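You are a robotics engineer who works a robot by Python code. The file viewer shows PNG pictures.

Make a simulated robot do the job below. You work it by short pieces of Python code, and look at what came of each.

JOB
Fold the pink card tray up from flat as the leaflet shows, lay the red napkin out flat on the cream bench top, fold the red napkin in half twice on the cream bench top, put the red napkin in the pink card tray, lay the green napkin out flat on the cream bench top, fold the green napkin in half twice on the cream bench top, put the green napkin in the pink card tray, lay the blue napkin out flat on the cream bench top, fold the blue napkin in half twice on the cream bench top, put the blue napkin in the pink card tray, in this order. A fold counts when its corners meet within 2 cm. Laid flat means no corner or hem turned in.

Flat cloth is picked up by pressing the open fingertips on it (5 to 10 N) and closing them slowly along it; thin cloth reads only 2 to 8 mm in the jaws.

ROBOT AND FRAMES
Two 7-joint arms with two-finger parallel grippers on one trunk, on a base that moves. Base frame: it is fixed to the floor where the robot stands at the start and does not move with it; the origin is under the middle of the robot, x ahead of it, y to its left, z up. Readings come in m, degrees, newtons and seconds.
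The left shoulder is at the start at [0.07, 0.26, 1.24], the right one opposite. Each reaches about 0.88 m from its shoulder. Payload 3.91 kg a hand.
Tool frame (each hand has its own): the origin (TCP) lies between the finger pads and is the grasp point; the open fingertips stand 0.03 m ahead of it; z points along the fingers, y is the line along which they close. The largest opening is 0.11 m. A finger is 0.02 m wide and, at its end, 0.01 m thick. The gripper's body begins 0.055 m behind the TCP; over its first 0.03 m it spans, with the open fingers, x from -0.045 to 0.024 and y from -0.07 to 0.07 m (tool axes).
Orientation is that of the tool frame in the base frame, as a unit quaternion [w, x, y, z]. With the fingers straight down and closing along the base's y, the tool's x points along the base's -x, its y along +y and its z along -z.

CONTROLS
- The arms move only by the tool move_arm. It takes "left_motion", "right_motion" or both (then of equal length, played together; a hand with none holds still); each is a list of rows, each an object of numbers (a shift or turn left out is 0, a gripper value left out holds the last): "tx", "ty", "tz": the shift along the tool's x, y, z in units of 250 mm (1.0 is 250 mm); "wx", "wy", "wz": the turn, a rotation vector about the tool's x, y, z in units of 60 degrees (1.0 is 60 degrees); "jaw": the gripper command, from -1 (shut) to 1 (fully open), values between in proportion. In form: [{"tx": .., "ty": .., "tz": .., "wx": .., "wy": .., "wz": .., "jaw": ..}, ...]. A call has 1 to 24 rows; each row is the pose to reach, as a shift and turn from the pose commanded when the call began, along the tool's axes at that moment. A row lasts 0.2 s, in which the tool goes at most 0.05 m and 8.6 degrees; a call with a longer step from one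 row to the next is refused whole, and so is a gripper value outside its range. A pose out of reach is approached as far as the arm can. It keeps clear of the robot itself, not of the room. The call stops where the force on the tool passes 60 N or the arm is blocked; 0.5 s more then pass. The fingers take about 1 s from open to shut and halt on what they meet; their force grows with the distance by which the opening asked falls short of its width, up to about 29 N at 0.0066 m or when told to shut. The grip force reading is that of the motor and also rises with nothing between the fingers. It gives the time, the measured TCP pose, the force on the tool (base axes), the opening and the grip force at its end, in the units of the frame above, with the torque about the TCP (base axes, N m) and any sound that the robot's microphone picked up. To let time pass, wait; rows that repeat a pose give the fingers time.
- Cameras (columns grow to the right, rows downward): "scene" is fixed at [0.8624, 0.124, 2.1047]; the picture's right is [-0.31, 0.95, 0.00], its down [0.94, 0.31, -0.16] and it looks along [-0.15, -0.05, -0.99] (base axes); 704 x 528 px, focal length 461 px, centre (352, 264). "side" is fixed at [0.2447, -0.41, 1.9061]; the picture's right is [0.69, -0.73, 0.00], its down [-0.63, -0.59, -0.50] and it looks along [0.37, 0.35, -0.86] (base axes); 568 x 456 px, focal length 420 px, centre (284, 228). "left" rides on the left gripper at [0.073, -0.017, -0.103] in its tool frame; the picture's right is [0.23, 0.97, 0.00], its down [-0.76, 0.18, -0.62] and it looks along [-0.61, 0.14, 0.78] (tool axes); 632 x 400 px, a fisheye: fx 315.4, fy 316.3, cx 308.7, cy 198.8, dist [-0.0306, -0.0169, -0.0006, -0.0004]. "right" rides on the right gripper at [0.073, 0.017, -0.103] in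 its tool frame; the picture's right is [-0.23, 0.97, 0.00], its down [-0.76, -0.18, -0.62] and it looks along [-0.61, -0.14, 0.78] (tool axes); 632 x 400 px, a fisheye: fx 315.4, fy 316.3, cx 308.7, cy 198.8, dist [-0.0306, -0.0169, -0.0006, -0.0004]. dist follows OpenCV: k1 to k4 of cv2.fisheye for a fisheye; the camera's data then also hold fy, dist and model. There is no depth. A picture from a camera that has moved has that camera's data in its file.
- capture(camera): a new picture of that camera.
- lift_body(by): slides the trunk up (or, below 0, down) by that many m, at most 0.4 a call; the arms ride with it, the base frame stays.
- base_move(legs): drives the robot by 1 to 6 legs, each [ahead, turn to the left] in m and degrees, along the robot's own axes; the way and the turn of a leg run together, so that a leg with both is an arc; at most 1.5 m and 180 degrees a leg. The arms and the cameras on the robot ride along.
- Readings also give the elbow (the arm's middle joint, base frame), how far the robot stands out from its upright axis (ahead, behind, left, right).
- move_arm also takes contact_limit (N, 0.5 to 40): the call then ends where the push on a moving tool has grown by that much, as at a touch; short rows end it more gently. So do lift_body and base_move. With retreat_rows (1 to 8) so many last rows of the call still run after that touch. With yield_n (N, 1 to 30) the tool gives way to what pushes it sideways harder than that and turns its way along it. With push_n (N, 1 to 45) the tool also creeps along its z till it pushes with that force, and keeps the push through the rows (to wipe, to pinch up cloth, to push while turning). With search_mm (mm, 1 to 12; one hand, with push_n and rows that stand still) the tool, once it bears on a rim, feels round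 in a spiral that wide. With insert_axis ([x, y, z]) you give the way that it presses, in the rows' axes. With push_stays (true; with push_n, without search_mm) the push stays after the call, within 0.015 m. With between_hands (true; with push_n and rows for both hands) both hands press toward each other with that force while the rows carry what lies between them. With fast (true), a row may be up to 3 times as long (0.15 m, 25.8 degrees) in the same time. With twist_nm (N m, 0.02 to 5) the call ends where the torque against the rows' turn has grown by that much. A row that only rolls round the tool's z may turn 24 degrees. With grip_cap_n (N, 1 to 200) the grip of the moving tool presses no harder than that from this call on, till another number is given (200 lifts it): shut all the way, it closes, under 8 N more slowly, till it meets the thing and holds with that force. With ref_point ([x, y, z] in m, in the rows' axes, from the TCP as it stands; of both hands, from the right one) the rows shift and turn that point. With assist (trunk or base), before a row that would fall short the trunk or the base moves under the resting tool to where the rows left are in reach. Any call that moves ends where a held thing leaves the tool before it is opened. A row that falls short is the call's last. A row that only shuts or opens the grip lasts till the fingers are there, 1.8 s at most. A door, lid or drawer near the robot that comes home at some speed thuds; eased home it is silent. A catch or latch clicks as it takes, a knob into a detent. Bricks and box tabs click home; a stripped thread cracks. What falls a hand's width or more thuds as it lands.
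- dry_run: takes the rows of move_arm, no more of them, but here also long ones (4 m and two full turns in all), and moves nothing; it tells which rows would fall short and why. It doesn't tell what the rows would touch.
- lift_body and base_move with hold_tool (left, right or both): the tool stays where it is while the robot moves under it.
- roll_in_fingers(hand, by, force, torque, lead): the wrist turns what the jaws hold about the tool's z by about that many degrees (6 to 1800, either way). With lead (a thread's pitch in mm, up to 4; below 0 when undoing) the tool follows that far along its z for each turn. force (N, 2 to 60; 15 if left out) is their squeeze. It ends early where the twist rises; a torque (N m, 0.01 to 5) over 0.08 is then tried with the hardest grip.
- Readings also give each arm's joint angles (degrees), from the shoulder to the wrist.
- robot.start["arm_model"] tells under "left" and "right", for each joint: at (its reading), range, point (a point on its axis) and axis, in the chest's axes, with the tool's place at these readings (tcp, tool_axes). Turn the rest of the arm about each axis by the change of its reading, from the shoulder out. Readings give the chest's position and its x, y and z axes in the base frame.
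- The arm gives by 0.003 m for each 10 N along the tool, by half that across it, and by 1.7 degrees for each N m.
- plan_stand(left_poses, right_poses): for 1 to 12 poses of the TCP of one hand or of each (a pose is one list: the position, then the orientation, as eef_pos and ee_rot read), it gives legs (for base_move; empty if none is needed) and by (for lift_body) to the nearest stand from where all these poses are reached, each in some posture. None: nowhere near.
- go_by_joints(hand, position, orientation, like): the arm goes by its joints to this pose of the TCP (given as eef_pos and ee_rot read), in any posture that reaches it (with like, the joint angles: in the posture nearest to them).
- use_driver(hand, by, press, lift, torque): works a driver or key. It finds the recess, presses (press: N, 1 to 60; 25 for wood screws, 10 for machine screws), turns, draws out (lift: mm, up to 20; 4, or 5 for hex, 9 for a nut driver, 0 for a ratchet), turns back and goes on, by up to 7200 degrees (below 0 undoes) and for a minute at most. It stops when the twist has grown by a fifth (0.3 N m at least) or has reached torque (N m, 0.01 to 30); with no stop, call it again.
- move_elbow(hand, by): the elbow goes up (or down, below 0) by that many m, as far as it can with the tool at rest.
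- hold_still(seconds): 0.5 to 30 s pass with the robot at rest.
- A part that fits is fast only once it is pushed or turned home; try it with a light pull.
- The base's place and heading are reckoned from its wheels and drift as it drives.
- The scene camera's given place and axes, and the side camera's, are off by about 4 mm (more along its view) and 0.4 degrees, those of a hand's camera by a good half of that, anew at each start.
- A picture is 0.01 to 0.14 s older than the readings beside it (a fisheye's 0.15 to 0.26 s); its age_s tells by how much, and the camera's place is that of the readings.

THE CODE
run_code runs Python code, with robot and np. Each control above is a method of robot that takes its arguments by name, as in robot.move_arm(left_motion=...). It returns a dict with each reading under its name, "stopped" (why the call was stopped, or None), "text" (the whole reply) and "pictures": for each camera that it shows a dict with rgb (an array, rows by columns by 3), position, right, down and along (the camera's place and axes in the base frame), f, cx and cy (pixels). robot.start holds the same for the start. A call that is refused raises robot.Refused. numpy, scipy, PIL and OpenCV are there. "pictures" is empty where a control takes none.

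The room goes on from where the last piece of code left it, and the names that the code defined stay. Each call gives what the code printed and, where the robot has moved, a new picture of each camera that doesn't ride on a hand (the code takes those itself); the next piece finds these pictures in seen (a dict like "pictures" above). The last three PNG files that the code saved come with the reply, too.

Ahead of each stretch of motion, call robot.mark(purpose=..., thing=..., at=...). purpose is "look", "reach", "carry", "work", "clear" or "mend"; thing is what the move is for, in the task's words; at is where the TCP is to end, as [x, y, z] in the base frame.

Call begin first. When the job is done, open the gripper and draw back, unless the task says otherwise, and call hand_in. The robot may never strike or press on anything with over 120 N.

Request:
begin()

```text
The code runs in /workdir/runs/start0.
time: 0.0
left_eef_pos: [0.4195, 0.3927, 1.0879]
left_ee_rot: [0.0, -0.001, 1.0, 0.0]
left_contact_force: [-0.5, 0.0, -0.3]
left_wrist_torque: [0.0, -0.01, -0.04]
left_width: 0.11
left_finger_force: 0.1
left_joint angles: [-35.7, 130.8, 33.8, 124.4, -63.4, 20.9, 153.5]
left_elbow: [0.2446, 0.5358, 1.4363]
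right_eef_pos: [0.3088, -0.0656, 1.1781]
right_ee_rot: [0.0, 0.0, 1.0, 0.0]
right_contact_force: [-0.3, -0.3, 0.4]
right_wrist_torque: [0.01, 0.02, 0.01]
right_width: 0.1102
right_finger_force: 0.2
right_joint angles: [130.0, 12.0, -86.1, 134.0, -68.1, 35.4, -139.5]
right_elbow: [0.358, -0.312, 1.4835]
trunk travel left (down, up): [-0.75, 0.19]
robot x, y, heading: [-0.0006, 0.0011, 0.0]
stands out: [0.471, 0.284, 0.618, 0.38]
chest position: [-0.0001, -0.0002, 1.2404]
chest axes: [[1.0, 0.0, -0.0001], [0.0, 1.0, -0.0002], [0.0001, 0.0002, 1.0]]
at 0 s; pictures: scene, side
```

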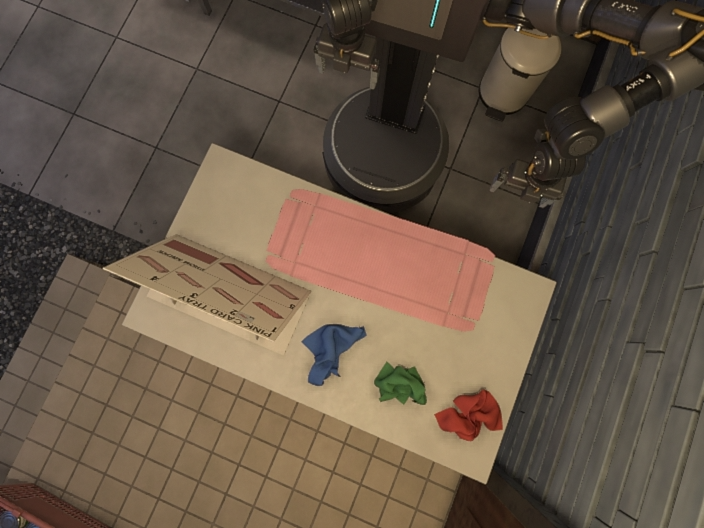

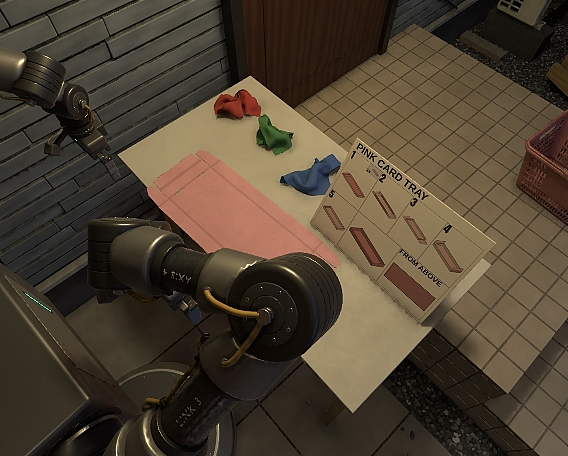

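```python
from PIL import Image
import cv2, json
print(robot.start.keys())
P={}
for c in ['scene','side','left','right']:
    r=robot.capture(camera=c)
    print(r.keys())
    p=r['pictures'][c]
    P[c]=p
    print(c,{k:v for k,v in p.items() if k!='rgb'})
def save(img,name,box=None,s=1):
    im=Image.fromarray(img)
    if box: im=im.crop(box)
    if s!=1: im=im.resize((int(im.width*s),int(im.height*s)),Image.LANCZOS)
    im.save(name)
save(P['side']['rgb'],'leaf.png',(300,125,505,335),5)
save(P['scene']['rgb'],'tray.png',(250,170,510,350),5)
Image.fromarray(np.vstack([P['left']['rgb'],P['right']['rgb']])).save('hands.png')
print(robot.start['arm_model'])
```

```text
dict_keys(['stopped', 'text', 'time', 'left_eef_pos', 'left_ee_rot', 'left_contact_force', 'left_wrist_torque', 'left_width', 'left_finger_force', 'left_joint angles', 'left_elbow', 'right_eef_pos', 'right_ee_rot', 'right_contact_force', 'right_wrist_torque', 'right_width', 'right_finger_force', 'right_joint angles', 'right_elbow', 'trunk travel left (down, up)', 'robot x, y, heading', 'stands out', 'chest position', 'chest axes', 'pictures', 'arm_model'])
dict_keys(['stopped', 'text', 'taken', 'pictures'])
scene {'position': array([0.8624, 0.124 , 2.1047]), 'right': array([-0.3097,  0.9508,  0.    ]), 'down': array([ 0.9391,  0.3059, -0.1565]), 'along': array([-0.1488, -0.0485, -0.9877]), 'f': 461.0, 'cx': 352.0, 'cy': 264.0, 'age_s': 0.033}
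dict_keys(['stopped', 'text', 'taken', 'pictures'])
side {'position': array([ 0.2447, -0.41  ,  1.9061]), 'right': array([ 0.6862, -0.7274,  0.    ]), 'down': array([-0.628 , -0.5925, -0.5045]), 'along': array([ 0.367 ,  0.3462, -0.8634]), 'f': 420.2, 'cx': 284.0, 'cy': 228.0, 'age_s': 0.044}
dict_keys(['stopped', 'text', 'taken', 'pictures'])
left {'position': array([0.347 , 0.3733, 1.1905]), 'right': array([-2.284e-01,  9.736e-01,  1.000e-04]), 'down': array([0.7608, 0.1785, 0.6239]), 'along': array([ 0.6074,  0.1426, -0.7815]), 'f': 315.4, 'cx': 308.7, 'cy': 198.8, 'fy': 316.3, 'dist': array([-0.0306, -0.0169, -0.0006, -0.0004]), 'model': 'fisheye', 'age_s': 0.184}
dict_keys(['stopped', 'text', 'taken', 'pictures'])
right {'position': array([ 0.2358, -0.0493,  1.282 ]), 'right': array([2.272e-01, 9.738e-01, 5.000e-04]), 'down': array([ 0.7623, -0.1781,  0.6222]), 'along': array([ 0.6061, -0.1411, -0.7828]), 'f': 315.4, 'cx': 308.7, 'cy': 198.8, 'fy': 316.3, 'dist': array([-0.0306, -0.0169, -0.0006, -0.0004]), 'model': 'fisheye', 'age_s': 0.227}
{'left': {'at': [-35.71, 130.83, 33.83, 124.43, -63.41, 20.91, 153.46], 'range': [[-66.0, 170.0], [-23.0, 147.0], [-147.0, 147.0], [2.0, 144.0], [-84.0, 84.0], [-115.0, 115.0], [-172.0, 172.0]], 'point': [[0.0698, 0.1876, 0.0001], [0.0698, 0.26, 0.0001], [0.1131, 0.3458, 0.0604], [0.2427, 0.535, 0.1967], [0.3947, 0.379, 0.1107], [0.4195, 0.3914, 0.0383], [0.4195, 0.3914, -0.0167]], 'axis': [[0.0, -1.0, -0.0002], [0.8121, 0.0001, -0.5835], [-0.3815, -0.7566, -0.5311], [0.0853, 0.5432, -0.8352], [-0.8351, -0.4183, -0.3573], [-0.4478, 0.8941, -0.0001], [-0.0005, -0.0001, 1.0]], 'slides': [False, False, False, False, False, False, False], 'tcp': [0.4196, 0.3914, -0.1517], 'tool_axes': [[-1.0, -0.001, -0.0005], [-0.001, 1.0, 0.0001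], [0.0005, 0.0001, -1.0]]}, 'right': {'at': [129.97, 12.03, -86.13, 133.99, -68.08, 35.43, -139.55], 'range': [[-66.0, 170.0], [-23.0, 147.0], [-147.0, 147.0], [2.0, 144.0], [-84.0, 84.0], [-115.0, 115.0], [-172.0, 172.0]], 'point': [[0.0698, -0.188, 0.0001], [0.0698, -0.2603, 0.0], [0.1549, -0.284, 0.0714], [0.357, -0.309, 0.2436], [0.2748, -0.0961, 0.1913], [0.309, -0.0668, 0.1282], [0.3091, -0.0667, 0.0732]], 'axis': [[0.0, -1.0, -0.0002], [0.6425, 0.0001, -0.7663], [0.7494, -0.2086, 0.6283], [-0.6518, -0.0662, 0.7555], [0.6197, 0.5277, 0.5809], [-0.6488, 0.7609, 0.001], [0.0005, 0.0018, -1.0]], 'slides': [False, False, False, False, False, False, False], 'tcp': [0.3091, -0.0665, -0.0618], 'tool_axes': [[-1.0, 0.0, -0.0005], [0.0, 1.0, 0.0018], [0.0005, 0.0018, -1.0]]}}
at 0 s; pictures: leaf.png, tray.png, hands.png
```

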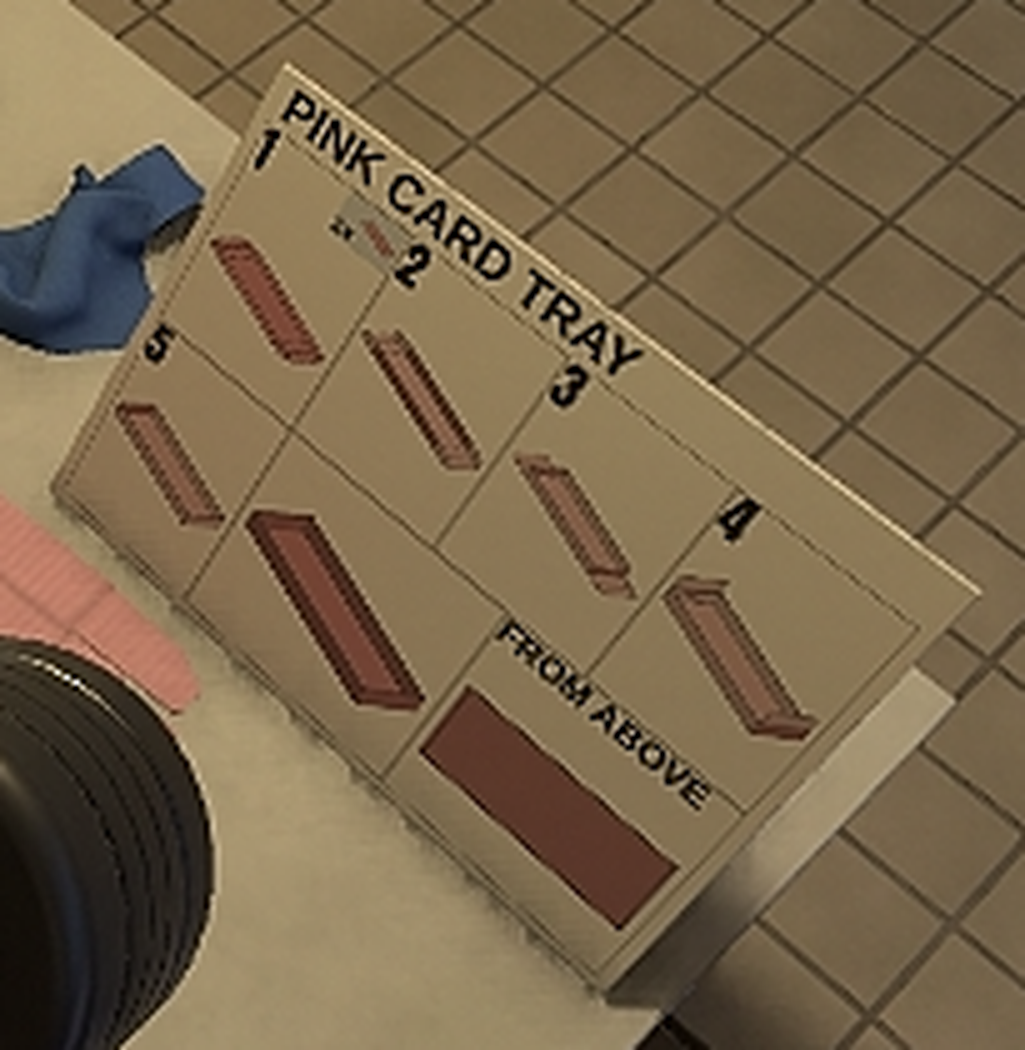

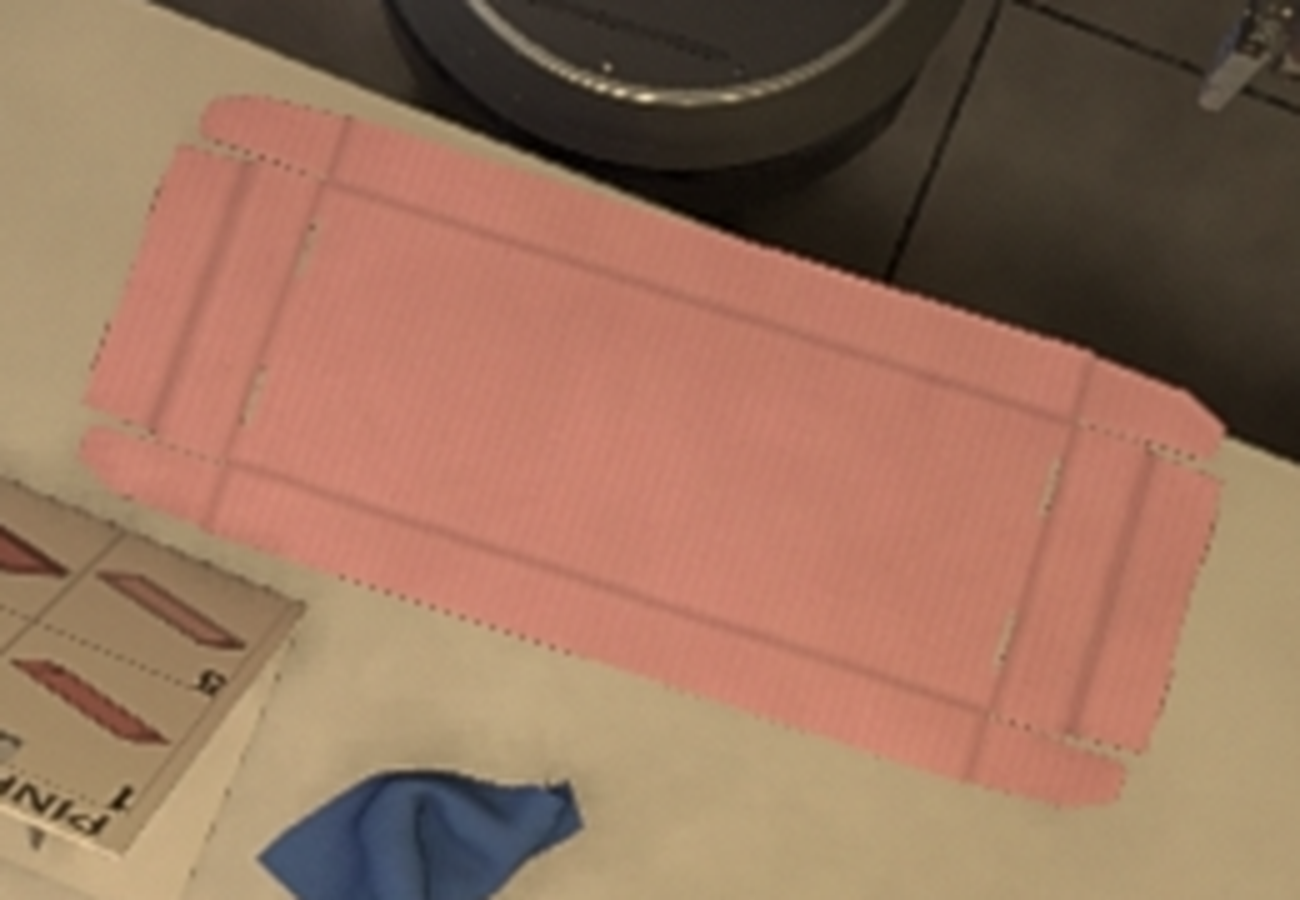

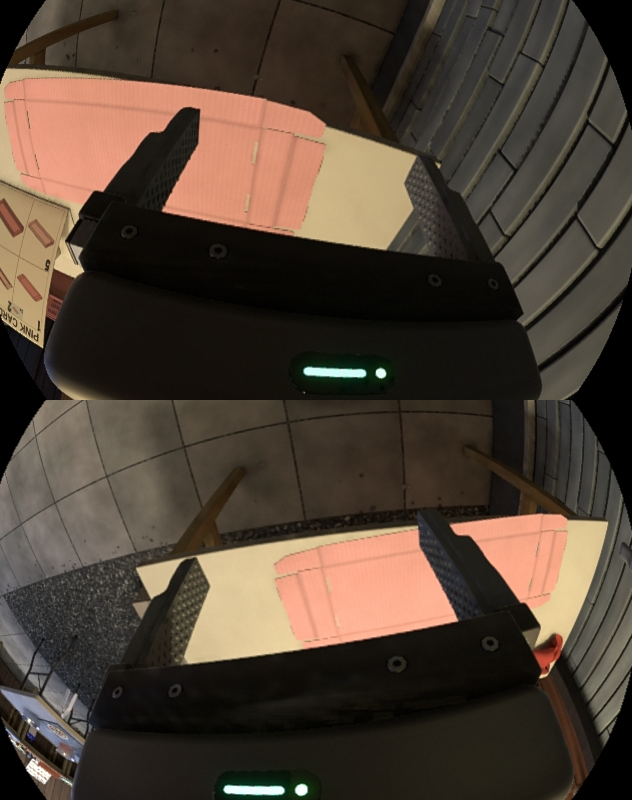

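```python
def ray(p,u,v):
    if p.get('model')=='fisheye':
        K=np.array([[p['f'],0,p['cx']],[0,p['fy'],p['cy']],[0,0,1]])
        x,y=cv2.fisheye.undistortPoints(np.array([[[u,v]]],float),K,np.array(p['dist'],float))[0,0]
    else:
        x,y=(u-p['cx'])/p['f'],(v-p['cy'])/p['f']
    d=x*p['right']+y*p['down']+p['along']
    return np.array(p['position']),d/np.linalg.norm(d)
def bp(p,u,v,z):
    o,d=ray(p,u,v); return o+d*(z-o[2])/d[2]
def proj(p,X):
    X=np.asarray(X,float); D=X-p['position']
    x=D@p['right'];y=D@p['down'];z=D@p['along']
    if p.get('model')=='fisheye':
        r=np.hypot(x,y)+1e-12; th=np.arctan2(r,z); k=p['dist']
        td=th*(1+k[0]*th**2+k[1]*th**4+k[2]*th**6+k[3]*th**8)
        td=np.where(th>1.5,10,td)
        return np.stack([p['cx']+p['f']*td*x/r,p['cy']+p['fy']*td*y/r],-1)
    return np.stack([p['cx']+p['f']*x/z,p['cy']+p['f']*y/z],-1)
def tri(*obs):
    A=np.zeros((3,3));b=np.zeros(3);rs=[]
    for p,u,v in obs:
        o,d=ray(p,u,v);M=np.eye(3)-np.outer(d,d);A+=M;b+=M@o;rs.append((o,M))
    X=np.linalg.solve(A,b)
    return X,[round(float(np.linalg.norm(M@(X-o))),4) for o,M in rs]
np.set_printoptions(precision=4,suppress=True,linewidth=150)
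print(tri((P['scene'],556,282),(P['side'],118,153)))
print(tri((P['scene'],487,484),(P['side'],250,76)))
print(tri((P['scene'],212,144),(P['side'],352,412)))
print(tri((P['scene'],123,324),(P['side'],490,264)))
print('leaflet',tri((P['scene'],311,291),(P['side'],311,223)),tri((P['scene'],274,341),(P['side'],357,138)),tri((P['scene'],103,269),(P['side'],495,243)))
from PIL import ImageDraw
def ortho(p,z,x0,x1,y0,y1,s=1000,grid=0.05):
    # picture: up = +x, left = +y
    xs=x1-(np.arange(int((x1-x0)*s))+.5)/s; ys=y1-(np.arange(int((y1-y0)*s))+.5)/s
    XX,YY=np.meshgrid(xs,ys,indexing='ij')
    uv=proj(p,np.stack([XX,YY,np.full_like(XX,z)],-1)).astype(np.float32)
    im=Image.fromarray(cv2.remap(p['rgb'],uv[...,0]-.5,uv[...,1]-.5,cv2.INTER_CUBIC))
    if grid:
        d=ImageDraw.Draw(im,'RGBA')
        for x in np.arange(np.ceil(x0/grid)*grid,x1,grid):
            r=(x1-x)*s; d.line([(0,r),(im.width,r)],fill=(0,255,255,60)); d.text((2,r-11),'%.2f'%x,fill=(255,255,0,255))
        for y in np.arange(np.ceil(y0/grid)*grid,y1,grid):
            c=(y1-y)*s; d.line([(c,0),(c,im.height)],fill=(0,255,255,60)); d.text((c+2,2),'%.2f'%y,fill=(255,255,0,255))
    return im
```

```text
(array([0.5382, 0.6224, 0.8224]), [0.0035, 0.0035])
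(array([1.1147, 0.5852, 0.8089]), [0.0035, 0.0035])
(array([ 0.4518, -0.4435,  0.8103]), [0.0028, 0.0028])
(array([ 1.0227, -0.485 ,  0.8232]), [0.0026, 0.0026])
leaflet (array([ 0.7759, -0.0231,  0.8202]), [0.0017, 0.0017]) (array([ 0.922 , -0.0338,  1.0837]), [0.002, 0.002]) (array([ 0.8904, -0.4498,  1.0835]), [0.003, 0.003])
at 0 s; pictures: none, as the robot has not moved
```

```python
def avg(cam,n=6):
    ps=[robot.capture(camera=cam)['pictures'][cam] for i in range(n)]
    p=dict(ps[0]); p['rgb']=np.mean([q['rgb'].astype(float) for q in ps],0).round().astype(np.uint8); return p
S=avg('scene');D=avg('side')
ortho(S,0.817,0.4,1.2,-0.55,0.7,1000).save('o1.png')
a=ortho(P['left'],0.817,0.42,0.8,-0.25,0.5,1600);b=ortho(P['right'],0.817,0.42,0.8,-0.25,0.5,1600)
Image.fromarray(np.vstack([np.array(a),np.array(b)])).save('o2.png')
src=np.float32([[357,138],[495.5,243.3],[420,322],[311,223]]);dst=np.float32([[0,0],[1400,0],[1400,1000],[0,1000]])
Image.fromarray(cv2.warpPerspective(D['rgb'],cv2.getPerspectiveTransform(src,dst),(1400,1000),flags=cv2.INTER_LANCZOS4)).save('leaf.png')
```

```text
at 0 s; pictures: o1.png, o2.png, leaf.png
```

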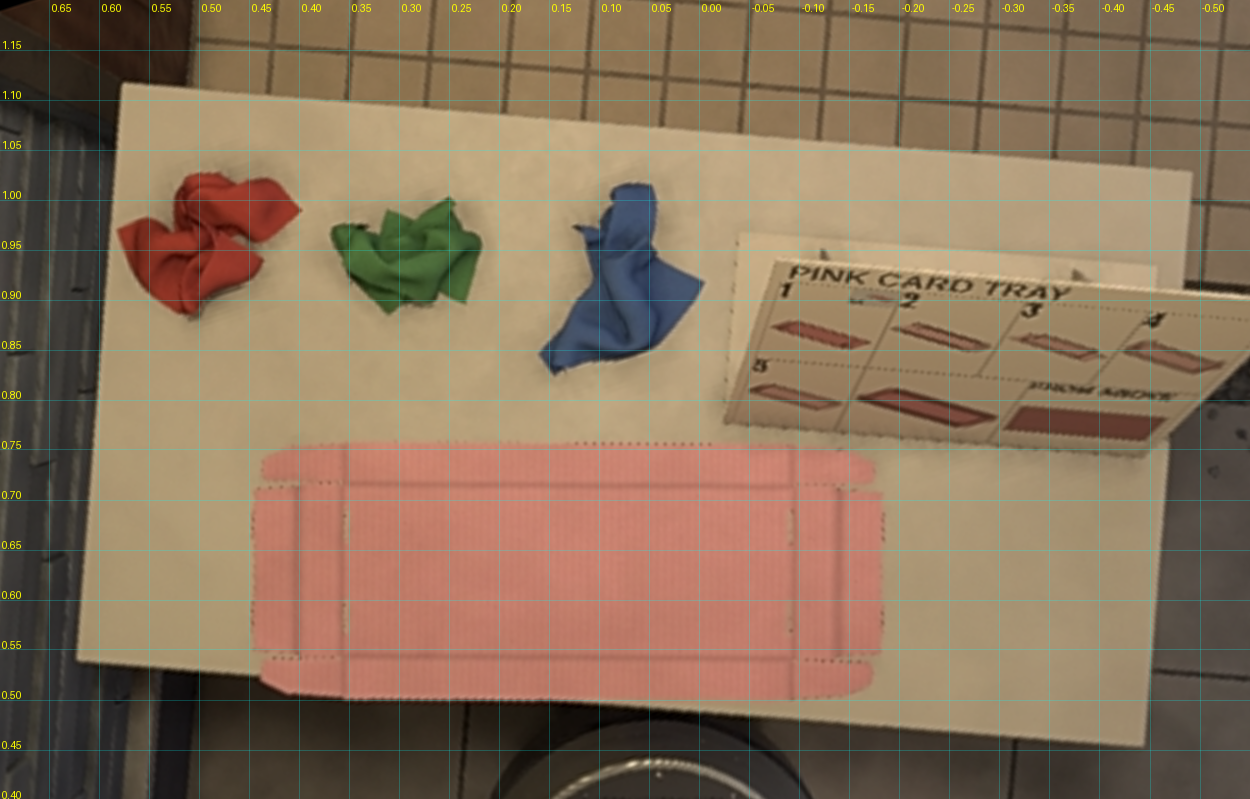

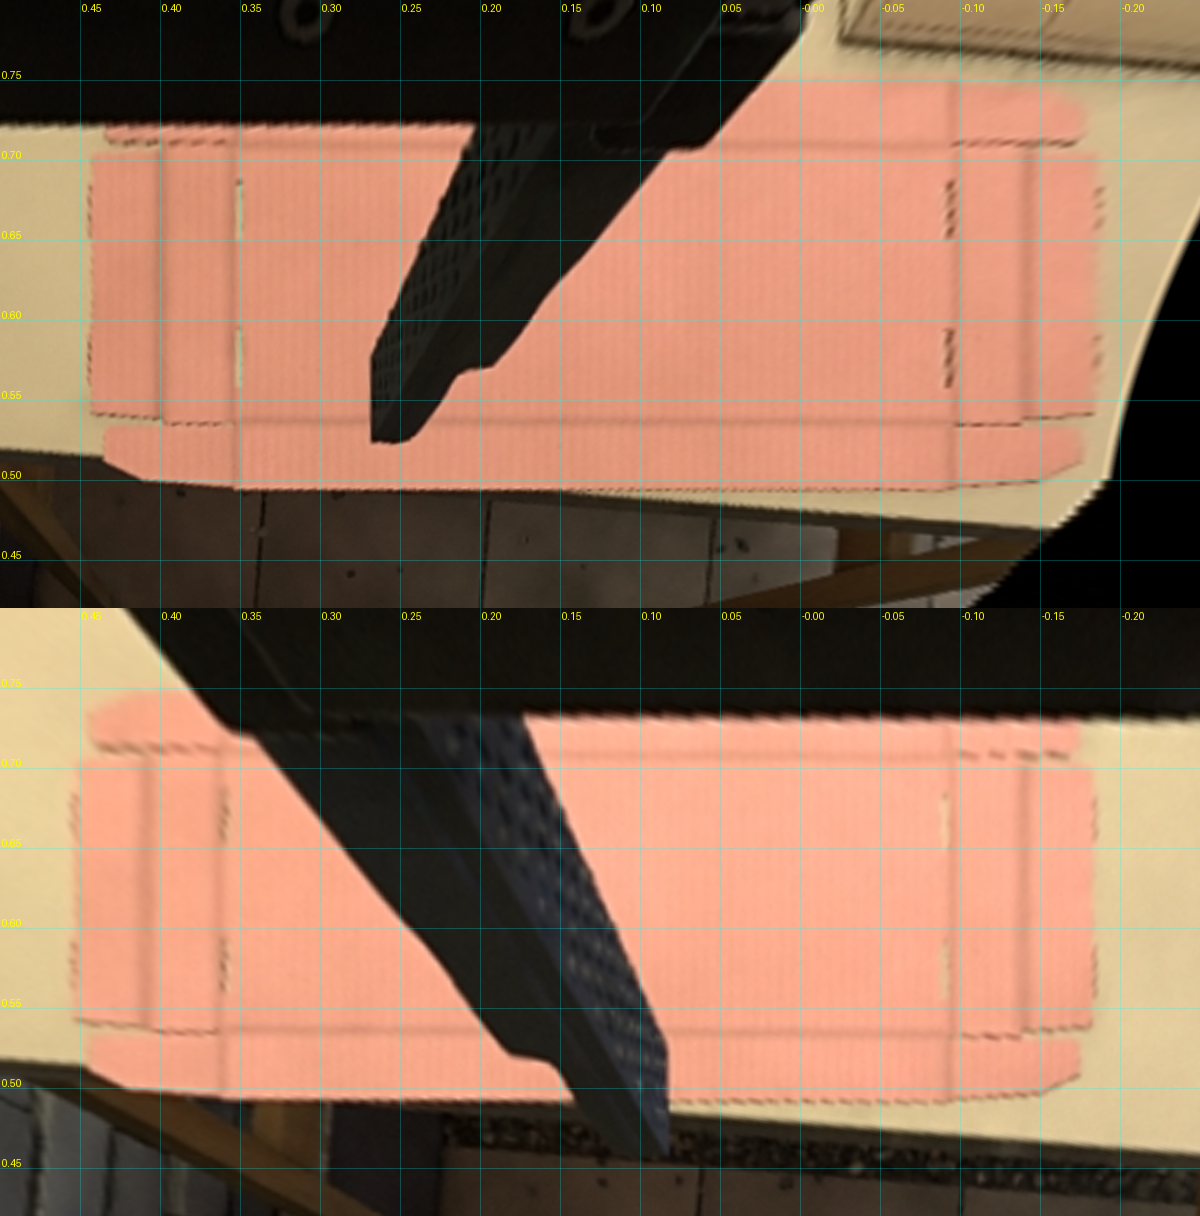

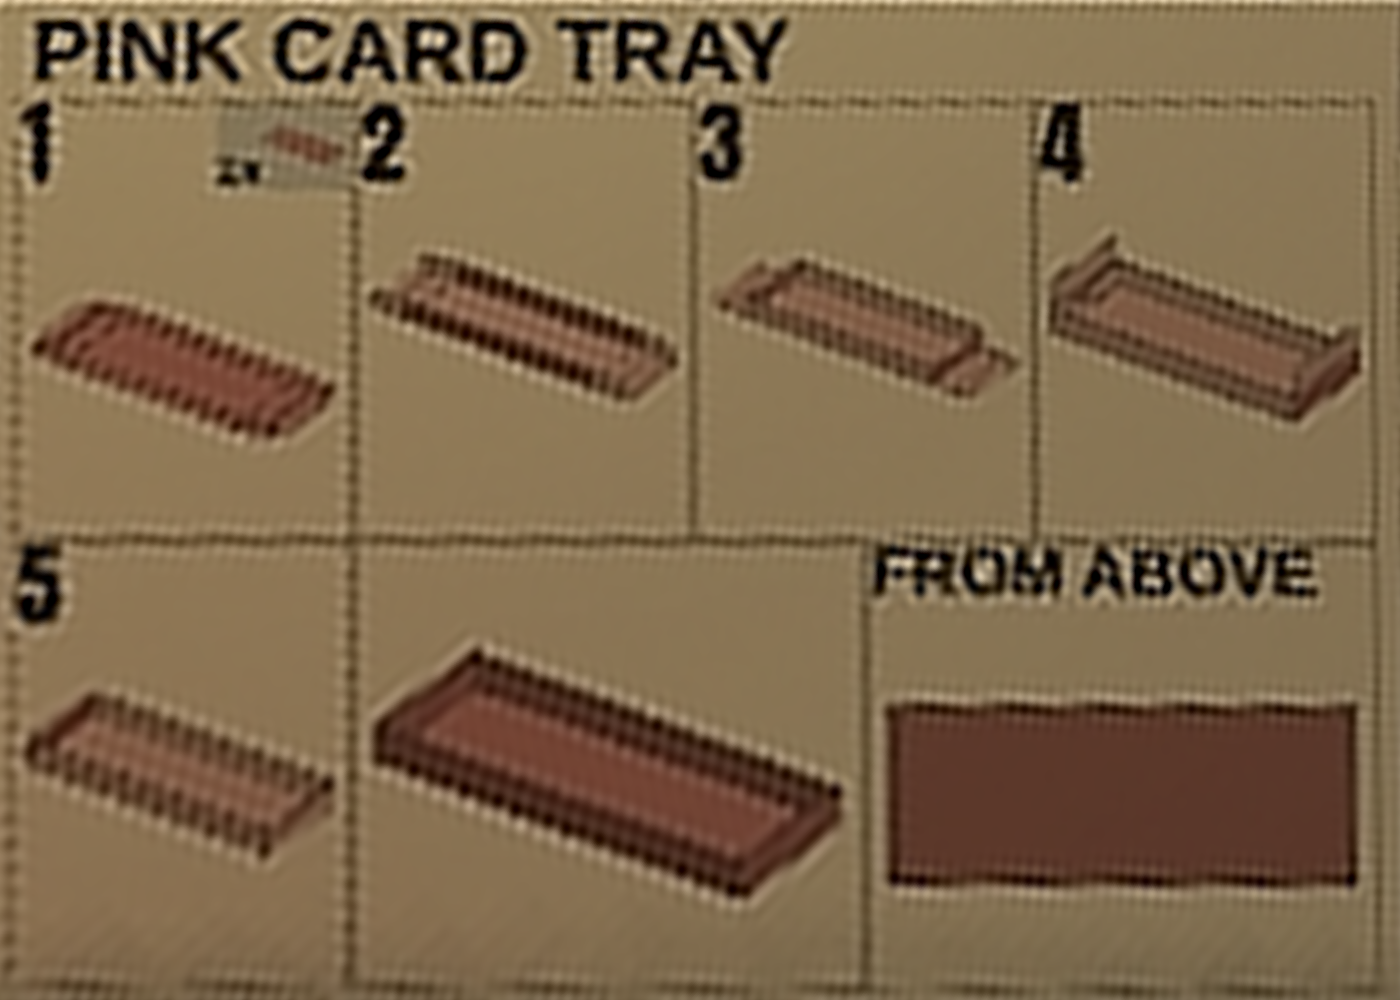

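```python
L=avg('left');R=avg('right')
def gam(img,g=0.5): return (255*(img/255.)**g).astype(np.uint8)
a=Image.fromarray(gam(L['rgb'])).crop((90,80,350,250)).resize((1040,680),Image.LANCZOS)
b=Image.fromarray(gam(L['rgb'])).crop((370,130,530,300)).resize((640,680),Image.LANCZOS)
Image.fromarray(np.hstack([a,b])).save('f1.png')
a=Image.fromarray(gam(D['rgb'])).crop((20,80,160,200)).resize((840,720),Image.LANCZOS)
b=Image.fromarray(gam(S['rgb'])).crop((470,130,590,250)).resize((720,720),Image.LANCZOS)
Image.fromarray(np.hstack([a,b])).save('f2.png')
save(gam(S['rgb'],0.7),'f3.png',None,2)
for uv in [(600,80),(560,200),(530,280),(480,480)]:
    print(bp(S,*uv,0))
```

```text
[-0.7077  0.8995  0.    ]
[-0.0503  0.8605  0.    ]
[0.3627 0.8217 0.    ]
[1.2695 0.8358 0.    ]
at 0 s; pictures: f1.png, f2.png, f3.png
```

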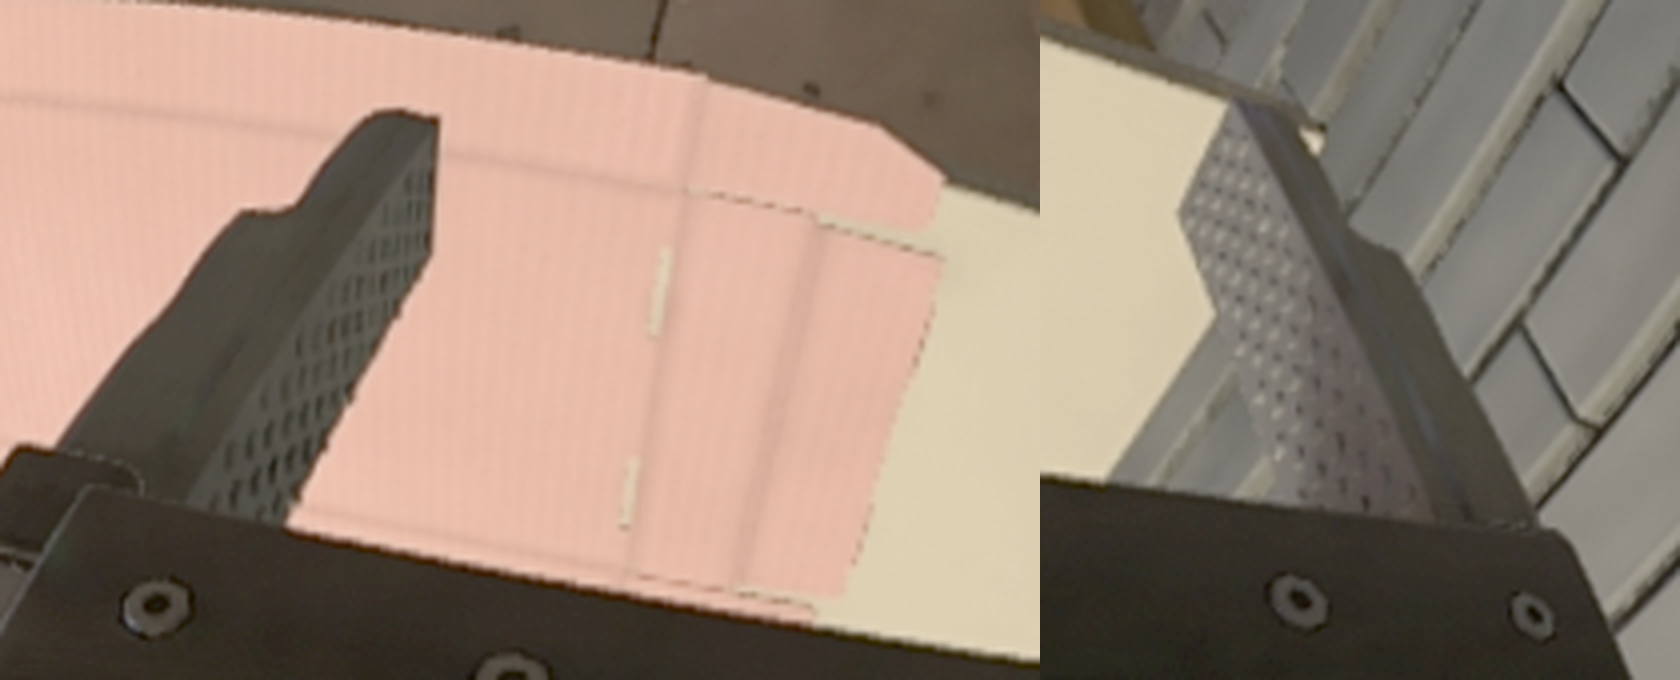

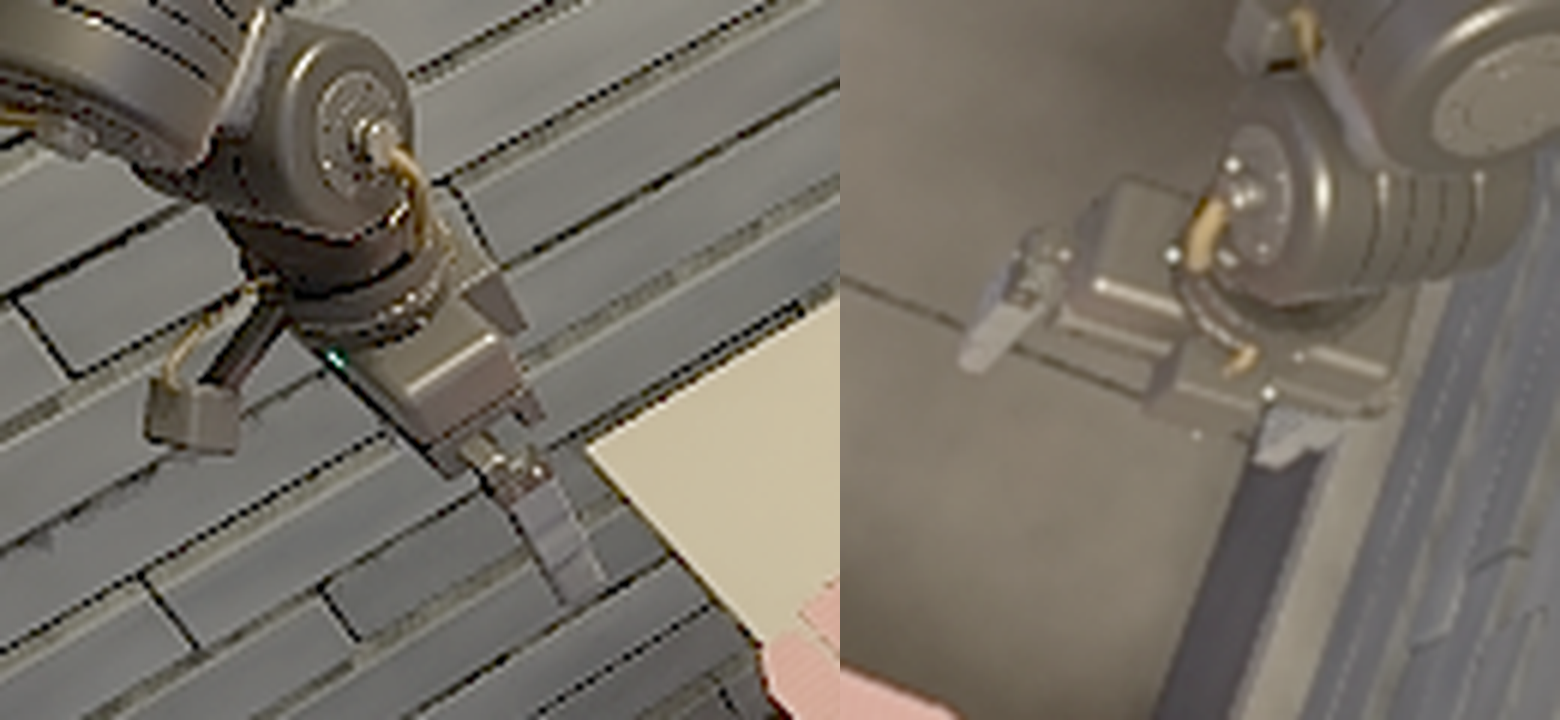

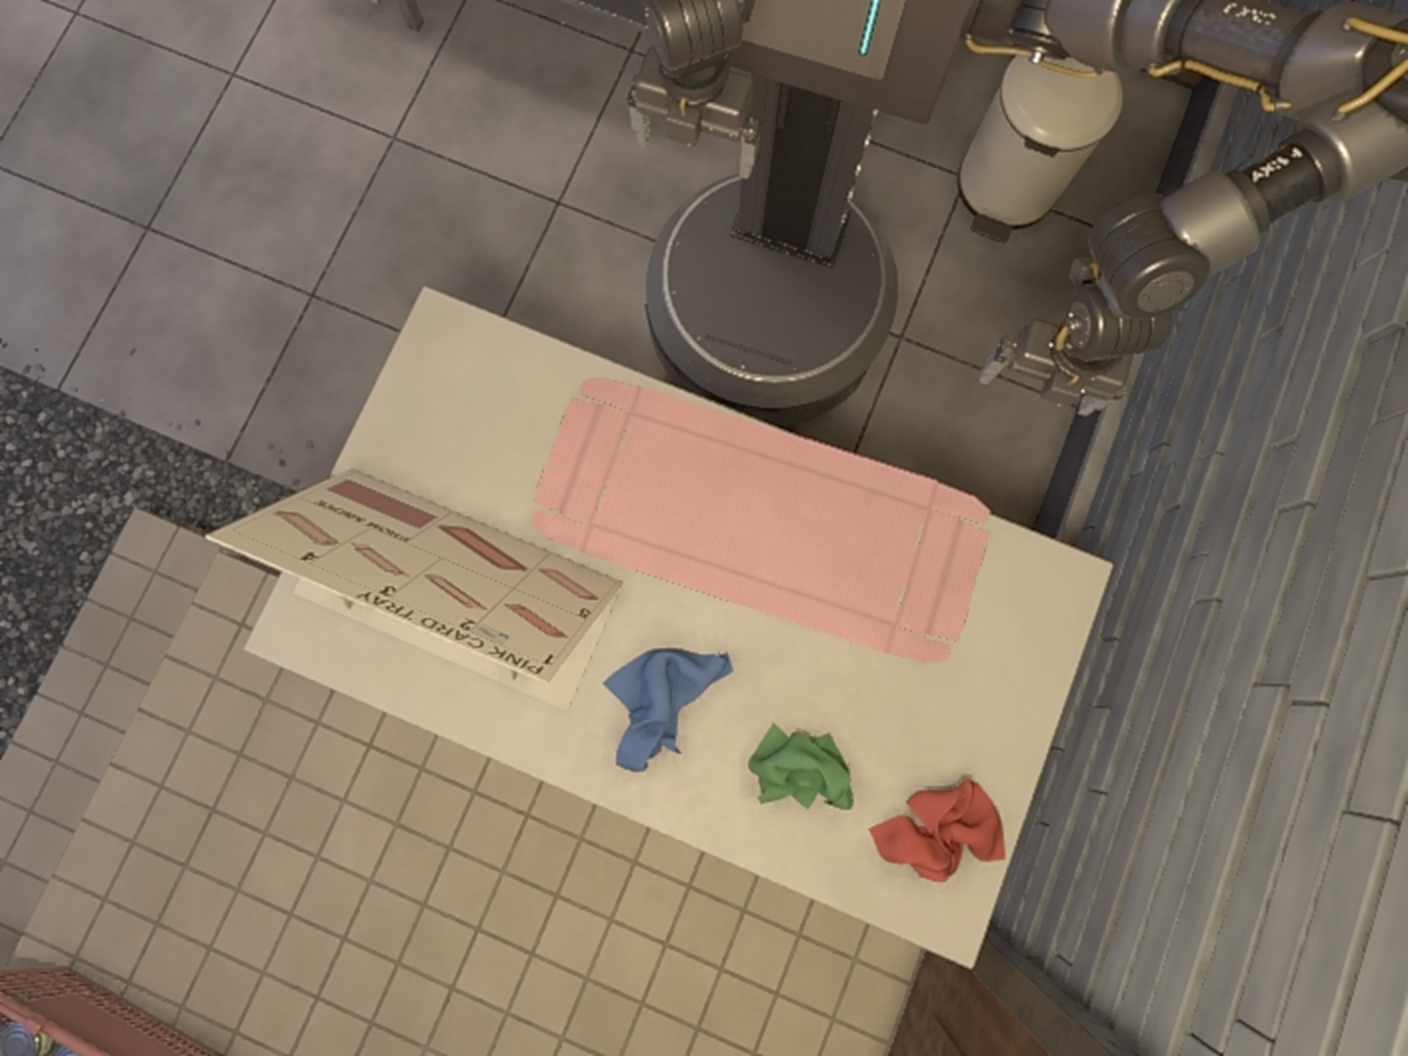

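```python
from scipy.spatial.transform import Rotation as Rot, Slerp
import time
def q2R(q): return Rot.from_quat([q[1],q[2],q[3],q[0]])
def R2q(R): x,y,z,w=R.as_quat(); return [w,x,y,z]
def ori(phi,*tilts):
    # fingers down, camera side (tool x) heading phi; then tilts = (base axis, deg)...
    R=Rot.from_euler('z',phi,degrees=True)*Rot.from_euler('x',180,degrees=True)
    for ax,a in tilts:
        v={'x':[1,0,0],'y':[0,1,0],'z':[0,0,1]}[ax] if isinstance(ax,str) else ax
        R=Rot.from_rotvec(np.radians(a)*np.array(v,float)/np.linalg.norm(v))*R
    return R
ST={'r':robot.start}
CMD={}
def sync(h=None):
    for k in ([h] if h else ['left','right']):
        CMD[k]=[np.array(ST['r'][k+'_eef_pos'],float),q2R(ST['r'][k+'_ee_rot']),CMD[k][2] if k in CMD else 0.11]
sync()
def show(r=None):
    r=r or ST['r']
    print('t',r['time'],'stopped',r['stopped'],{k:r[k] for k in r if 'sound' in k or 'heard' in k})
    for h in ['left','right']:
        R=q2R(r[h+'_ee_rot']).as_matrix()
        print(h,np.array(r[h+'_eef_pos']),'z',R[:,2].round(3),'phi %.1f'%np.degrees(np.arctan2(R[1,0],R[0,0])),'F',r[h+'_contact_force'],'w',r[h+'_width'],'g',r[h+'_finger_force'],'\n    q',r[h+'_joint angles'],'el',r[h+'_elbow'])
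def rows_of(h,poses,jaw=True):
    p0,R0,w0=CMD[h]; out=[]
    for p,R,w in poses:
        t=R0.inv().apply(p-p0)/0.25; a=(R0.inv()*R).as_rotvec(degrees=True)/60
        d=dict(tx=t[0],ty=t[1],tz=t[2],wx=a[0],wy=a[1],wz=a[2])
        if jaw: d['jaw']=float(np.clip(w/0.055-1,-1,1))
        out.append({k:float(v) for k,v in d.items()})
    return out
def dense(h,wps,rad=0.04):
    # wps: list of (pos,R or None,w or None); returns a fine polyline with rounded corners and its cost
    ks=[tuple(CMD[h])]
    for wp in wps:
        wp=list(wp)+[None]*(3-len(wp))
        ks.append((np.array(wp[0],float) if wp[0] is not None else ks[-1][0],wp[1] if wp[1] is not None else ks[-1][1],wp[2] if wp[2] is not None else ks[-1][2]))
    n=len(ks)-1; M=60
    u=np.linspace(0,n,n*M+1)
    Pk=np.array([k[0] for k in ks]); Pp=np.stack([np.interp(u,np.arange(n+1),Pk[:,i]) for i in range(3)],1)
    for i in range(1,n):
        l0=np.linalg.norm(Pk[i]-Pk[i-1]);l1=np.linalg.norm(Pk[i+1]-Pk[i])
        if rad>0 and l0>1e-4 and l1>1e-4:
            a=min(.5,rad/l0);b=min(.5,rad/l1)
            A=Pk[i]+a*(Pk[i-1]-Pk[i]);B=Pk[i]+b*(Pk[i+1]-Pk[i])
            m=(u>=i-a)&(u<=i+b); s=np.where(u[m]<i,.5*(u[m]-i+a)/a,.5+.5*(u[m]-i)/b)[:,None]
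            Pp[m]=(1-s)**2*A+2*s*(1-s)*Pk[i]+s**2*B
    Rs=Slerp(np.arange(n+1),Rot.concatenate([k[1] for k in ks]))(u)
    W=np.interp(u,np.arange(n+1),[k[2] for k in ks])
    return Pp,Rs,W
def plan(left=None,right=None,v=0.04,w=7.5,rad=0.04,ease=True,together=False,vj=0.025):
    Dn={h:dense(h,x,rad) for h,x in (('left',left),('right',right)) if x}
    C={}
    for h,(Pp,Rs,W) in Dn.items():
        C[h]=np.maximum.reduce([np.linalg.norm(np.diff(Pp,axis=0),axis=1)/v,np.degrees((Rs[:-1].inv()*Rs[1:]).magnitude())/w,np.abs(np.diff(W))/vj])+1e-7
    if together and len(C)==2:
        m=np.maximum(C['left'],C['right']);C={h:m for h in C}
    T=max(c.sum() for c in C.values())
    N=max(1,int(np.ceil(T+(1.6 if ease else 0)-1e-3)))
    sp=np.ones(N)
    if ease and N>=3: sp[0]=.55;sp[-1]=.35; 
    if ease and N>=5: sp[-2]=.7
    s=np.cumsum(sp)/sp.sum()
    out={}
    for h,(Pp,Rs,W) in Dn.items():
        c=np.r_[0,np.cumsum(C[h])]; idx=np.interp(s*c[-1],c,np.arange(len(c))); idx=np.clip(idx,0,len(c)-1)
        sl=Slerp(np.arange(len(c)),Rs)
        out[h]=[(np.array([np.interp(i,np.arange(len(c)),Pp[:,k]) for k in range(3)]),sl(i),float(np.interp(i,np.arange(len(c)),W))) for i in idx]
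    return out
def run(pl,quiet=False,**kw):
    N=len(next(iter(pl.values()))); k=int(np.ceil(N/24)); n=int(np.ceil(N/k))
    for i in range(0,N,n):
        a={}
        for h in pl:
            seg=pl[h][i:i+n]
            a[h+'_motion']=rows_of(h,seg,jaw=any(abs(x[2]-CMD[h][2])>1e-6 for x in seg))
        r=robot.move_arm(**a,**kw); ST['r']=r
        for h in pl: CMD[h]=list(pl[h][i:i+n][-1])
        ex=[l for l in r['text'].split('\n') if not l.startswith(('time','left_','right_','trunk tr','robot x','stands','chest'))]
        if ex: print('  >>',' | '.join(ex))
        if r['stopped'] or 'push_n' in kw or 'yield_n' in kw:
            for h in pl: sync(h)
        if r['stopped']: break
    if not quiet: show()
    return r
def dry(pl):
    N=len(next(iter(pl.values()))); idx=np.unique(np.linspace(0,N-1,min(N,24)).round().astype(int))
    r=robot.dry_run(**{h+'_motion':rows_of(h,[pl[h][i] for i in idx]) for h in pl}); print('dry(%d):'%N,r['text']); return r
def go(left=None,right=None,v=0.04,w=7.5,rad=0.04,ease=True,together=False,vj=0.025,**kw):
    return run(plan(left,right,v,w,rad,ease,together,vj),**kw)
def mark(p,t,at): robot.mark(purpose=p,thing=t,at=[float(x) for x in at])
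def cap(c): return robot.capture(camera=c)['pictures'][c]
S0,D0,L0,R0=S,D,L,R
mark('reach','pink card tray',[0.62,0.39,1.088])
r=robot.base_move(legs=[[0.2,0]]);ST['r']=r;sync();print(r['text'])
```

```text
time: 1.8
left_eef_pos: [0.6143, 0.3915, 1.09]
left_ee_rot: [0.002, 0.0, 1.0, 0.0]
left_contact_force: [-0.3, 0.4, -0.1]
left_wrist_torque: [0.0, -0.05, 0.03]
left_width: 0.11
left_finger_force: 0.0
left_joint angles: [-35.7, 130.8, 33.8, 124.4, -63.4, 20.9, 153.5]
left_elbow: [0.4422, 0.5348, 1.4362]
right_eef_pos: [0.5043, -0.0657, 1.1794]
right_ee_rot: [0.001, 0.0, 1.0, 0.001]
right_contact_force: [-0.3, 1.0, 0.7]
right_wrist_torque: [-0.02, -0.04, 0.01]
right_width: 0.1102
right_finger_force: 0.1
right_joint angles: [130.0, 12.0, -86.1, 134.0, -68.1, 35.4, -139.5]
right_elbow: [0.5573, -0.3086, 1.4847]
trunk travel left (down, up): [-0.75, 0.19]
robot x, y, heading: [0.2006, -0.0011, 0.1]
stands out: [0.468, 0.284, 0.617, 0.38]
chest position: [0.1962, 0.0015, 1.2396]
chest axes: [[1.0, -0.0005, 0.003], [0.0005, 1.0, 0.0], [-0.003, 0.0, 1.0]]
at 2 s; pictures: scene, side
```

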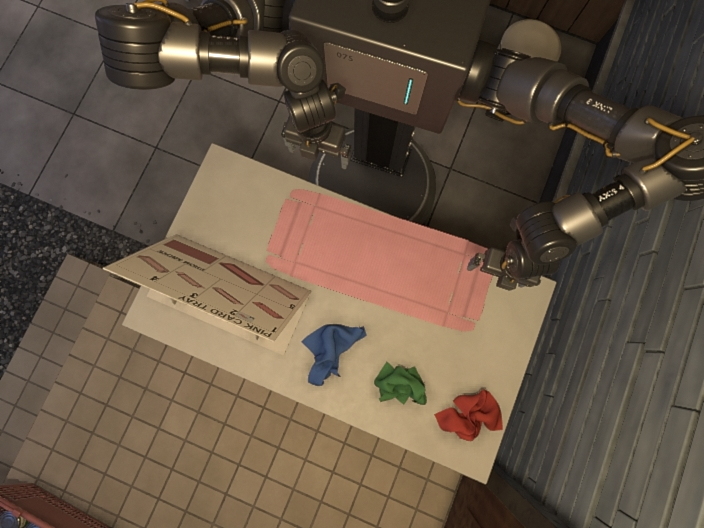

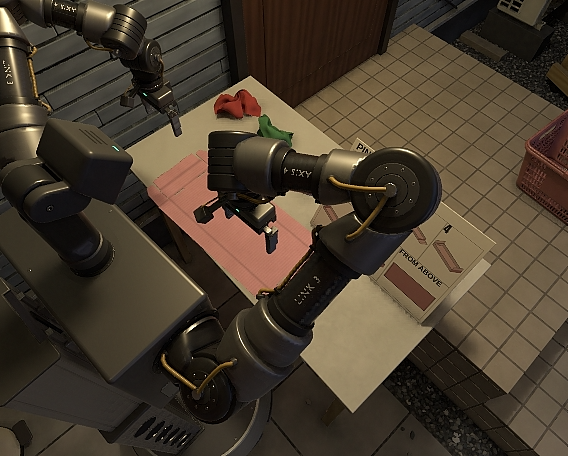

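```python
L=avg('left',3);R=avg('right',3)
a=ortho(L,0.819,0.42,0.8,-0.25,0.5,1600);b=ortho(R,0.819,0.42,0.8,-0.25,0.5,1600)
Image.fromarray(np.vstack([np.array(a),np.array(b)])).save('o2.png')
def at(R,loc,X): return np.array(X,float)-R.apply(loc)
Rn=ori(90,('y',-20)); print(Rn.as_matrix())
# phi=90: tool y = +X ; near finger is at tool -y
pn=at(Rn,[0,-0.055,0.03],[0.485,0.235,0.815]); print(pn)
pl=plan(left=[(pn+[0,0,0.08],Rn),(pn,)],right=[([0.622,0.06,0.95],ori(180)),([0.622,0.06,0.86],)])
dry(pl)
Rf=ori(90,('y',5)); pf=at(Rf,[0,0.055,0.03],[0.76,0.235,0.817])
dry(plan(left=[(pn+[0,0,0.08],Rn),(pn,),(pf,Rf)],right=[([0.622,0.06,0.95],ori(180)),([0.622,0.06,0.86],)]))
```

```text
[[ 0.      0.9397  0.342 ]
 [ 1.     -0.      0.    ]
 [ 0.      0.342  -0.9397]]
[0.5264 0.235  0.862 ]
dry(16): left hand would fall short: row 7, 8, 9, 10, 11, 12, 13, 14, 15, 16 (row 7: joint 2, 4 at its end (1 is at the shoulder); short by 0.01 m and 4.0 degrees; another posture of the arm reaches the last pose; with assist the robot looks for a place from which the rows are in reach)
dry(20): left hand would fall short: row 7, 8, 9, 10, 11, 12, 13, 14, 15, 16, 17, 18, 19, 20 (row 7: joint 2, 4 at its end (1 is at the shoulder); short by 0.014 m and 5.0 degrees; another posture of the arm reaches the last pose; with assist the robot looks for a place from which the rows are in reach)
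at 2 s; pictures: scene, side, o2.png
```

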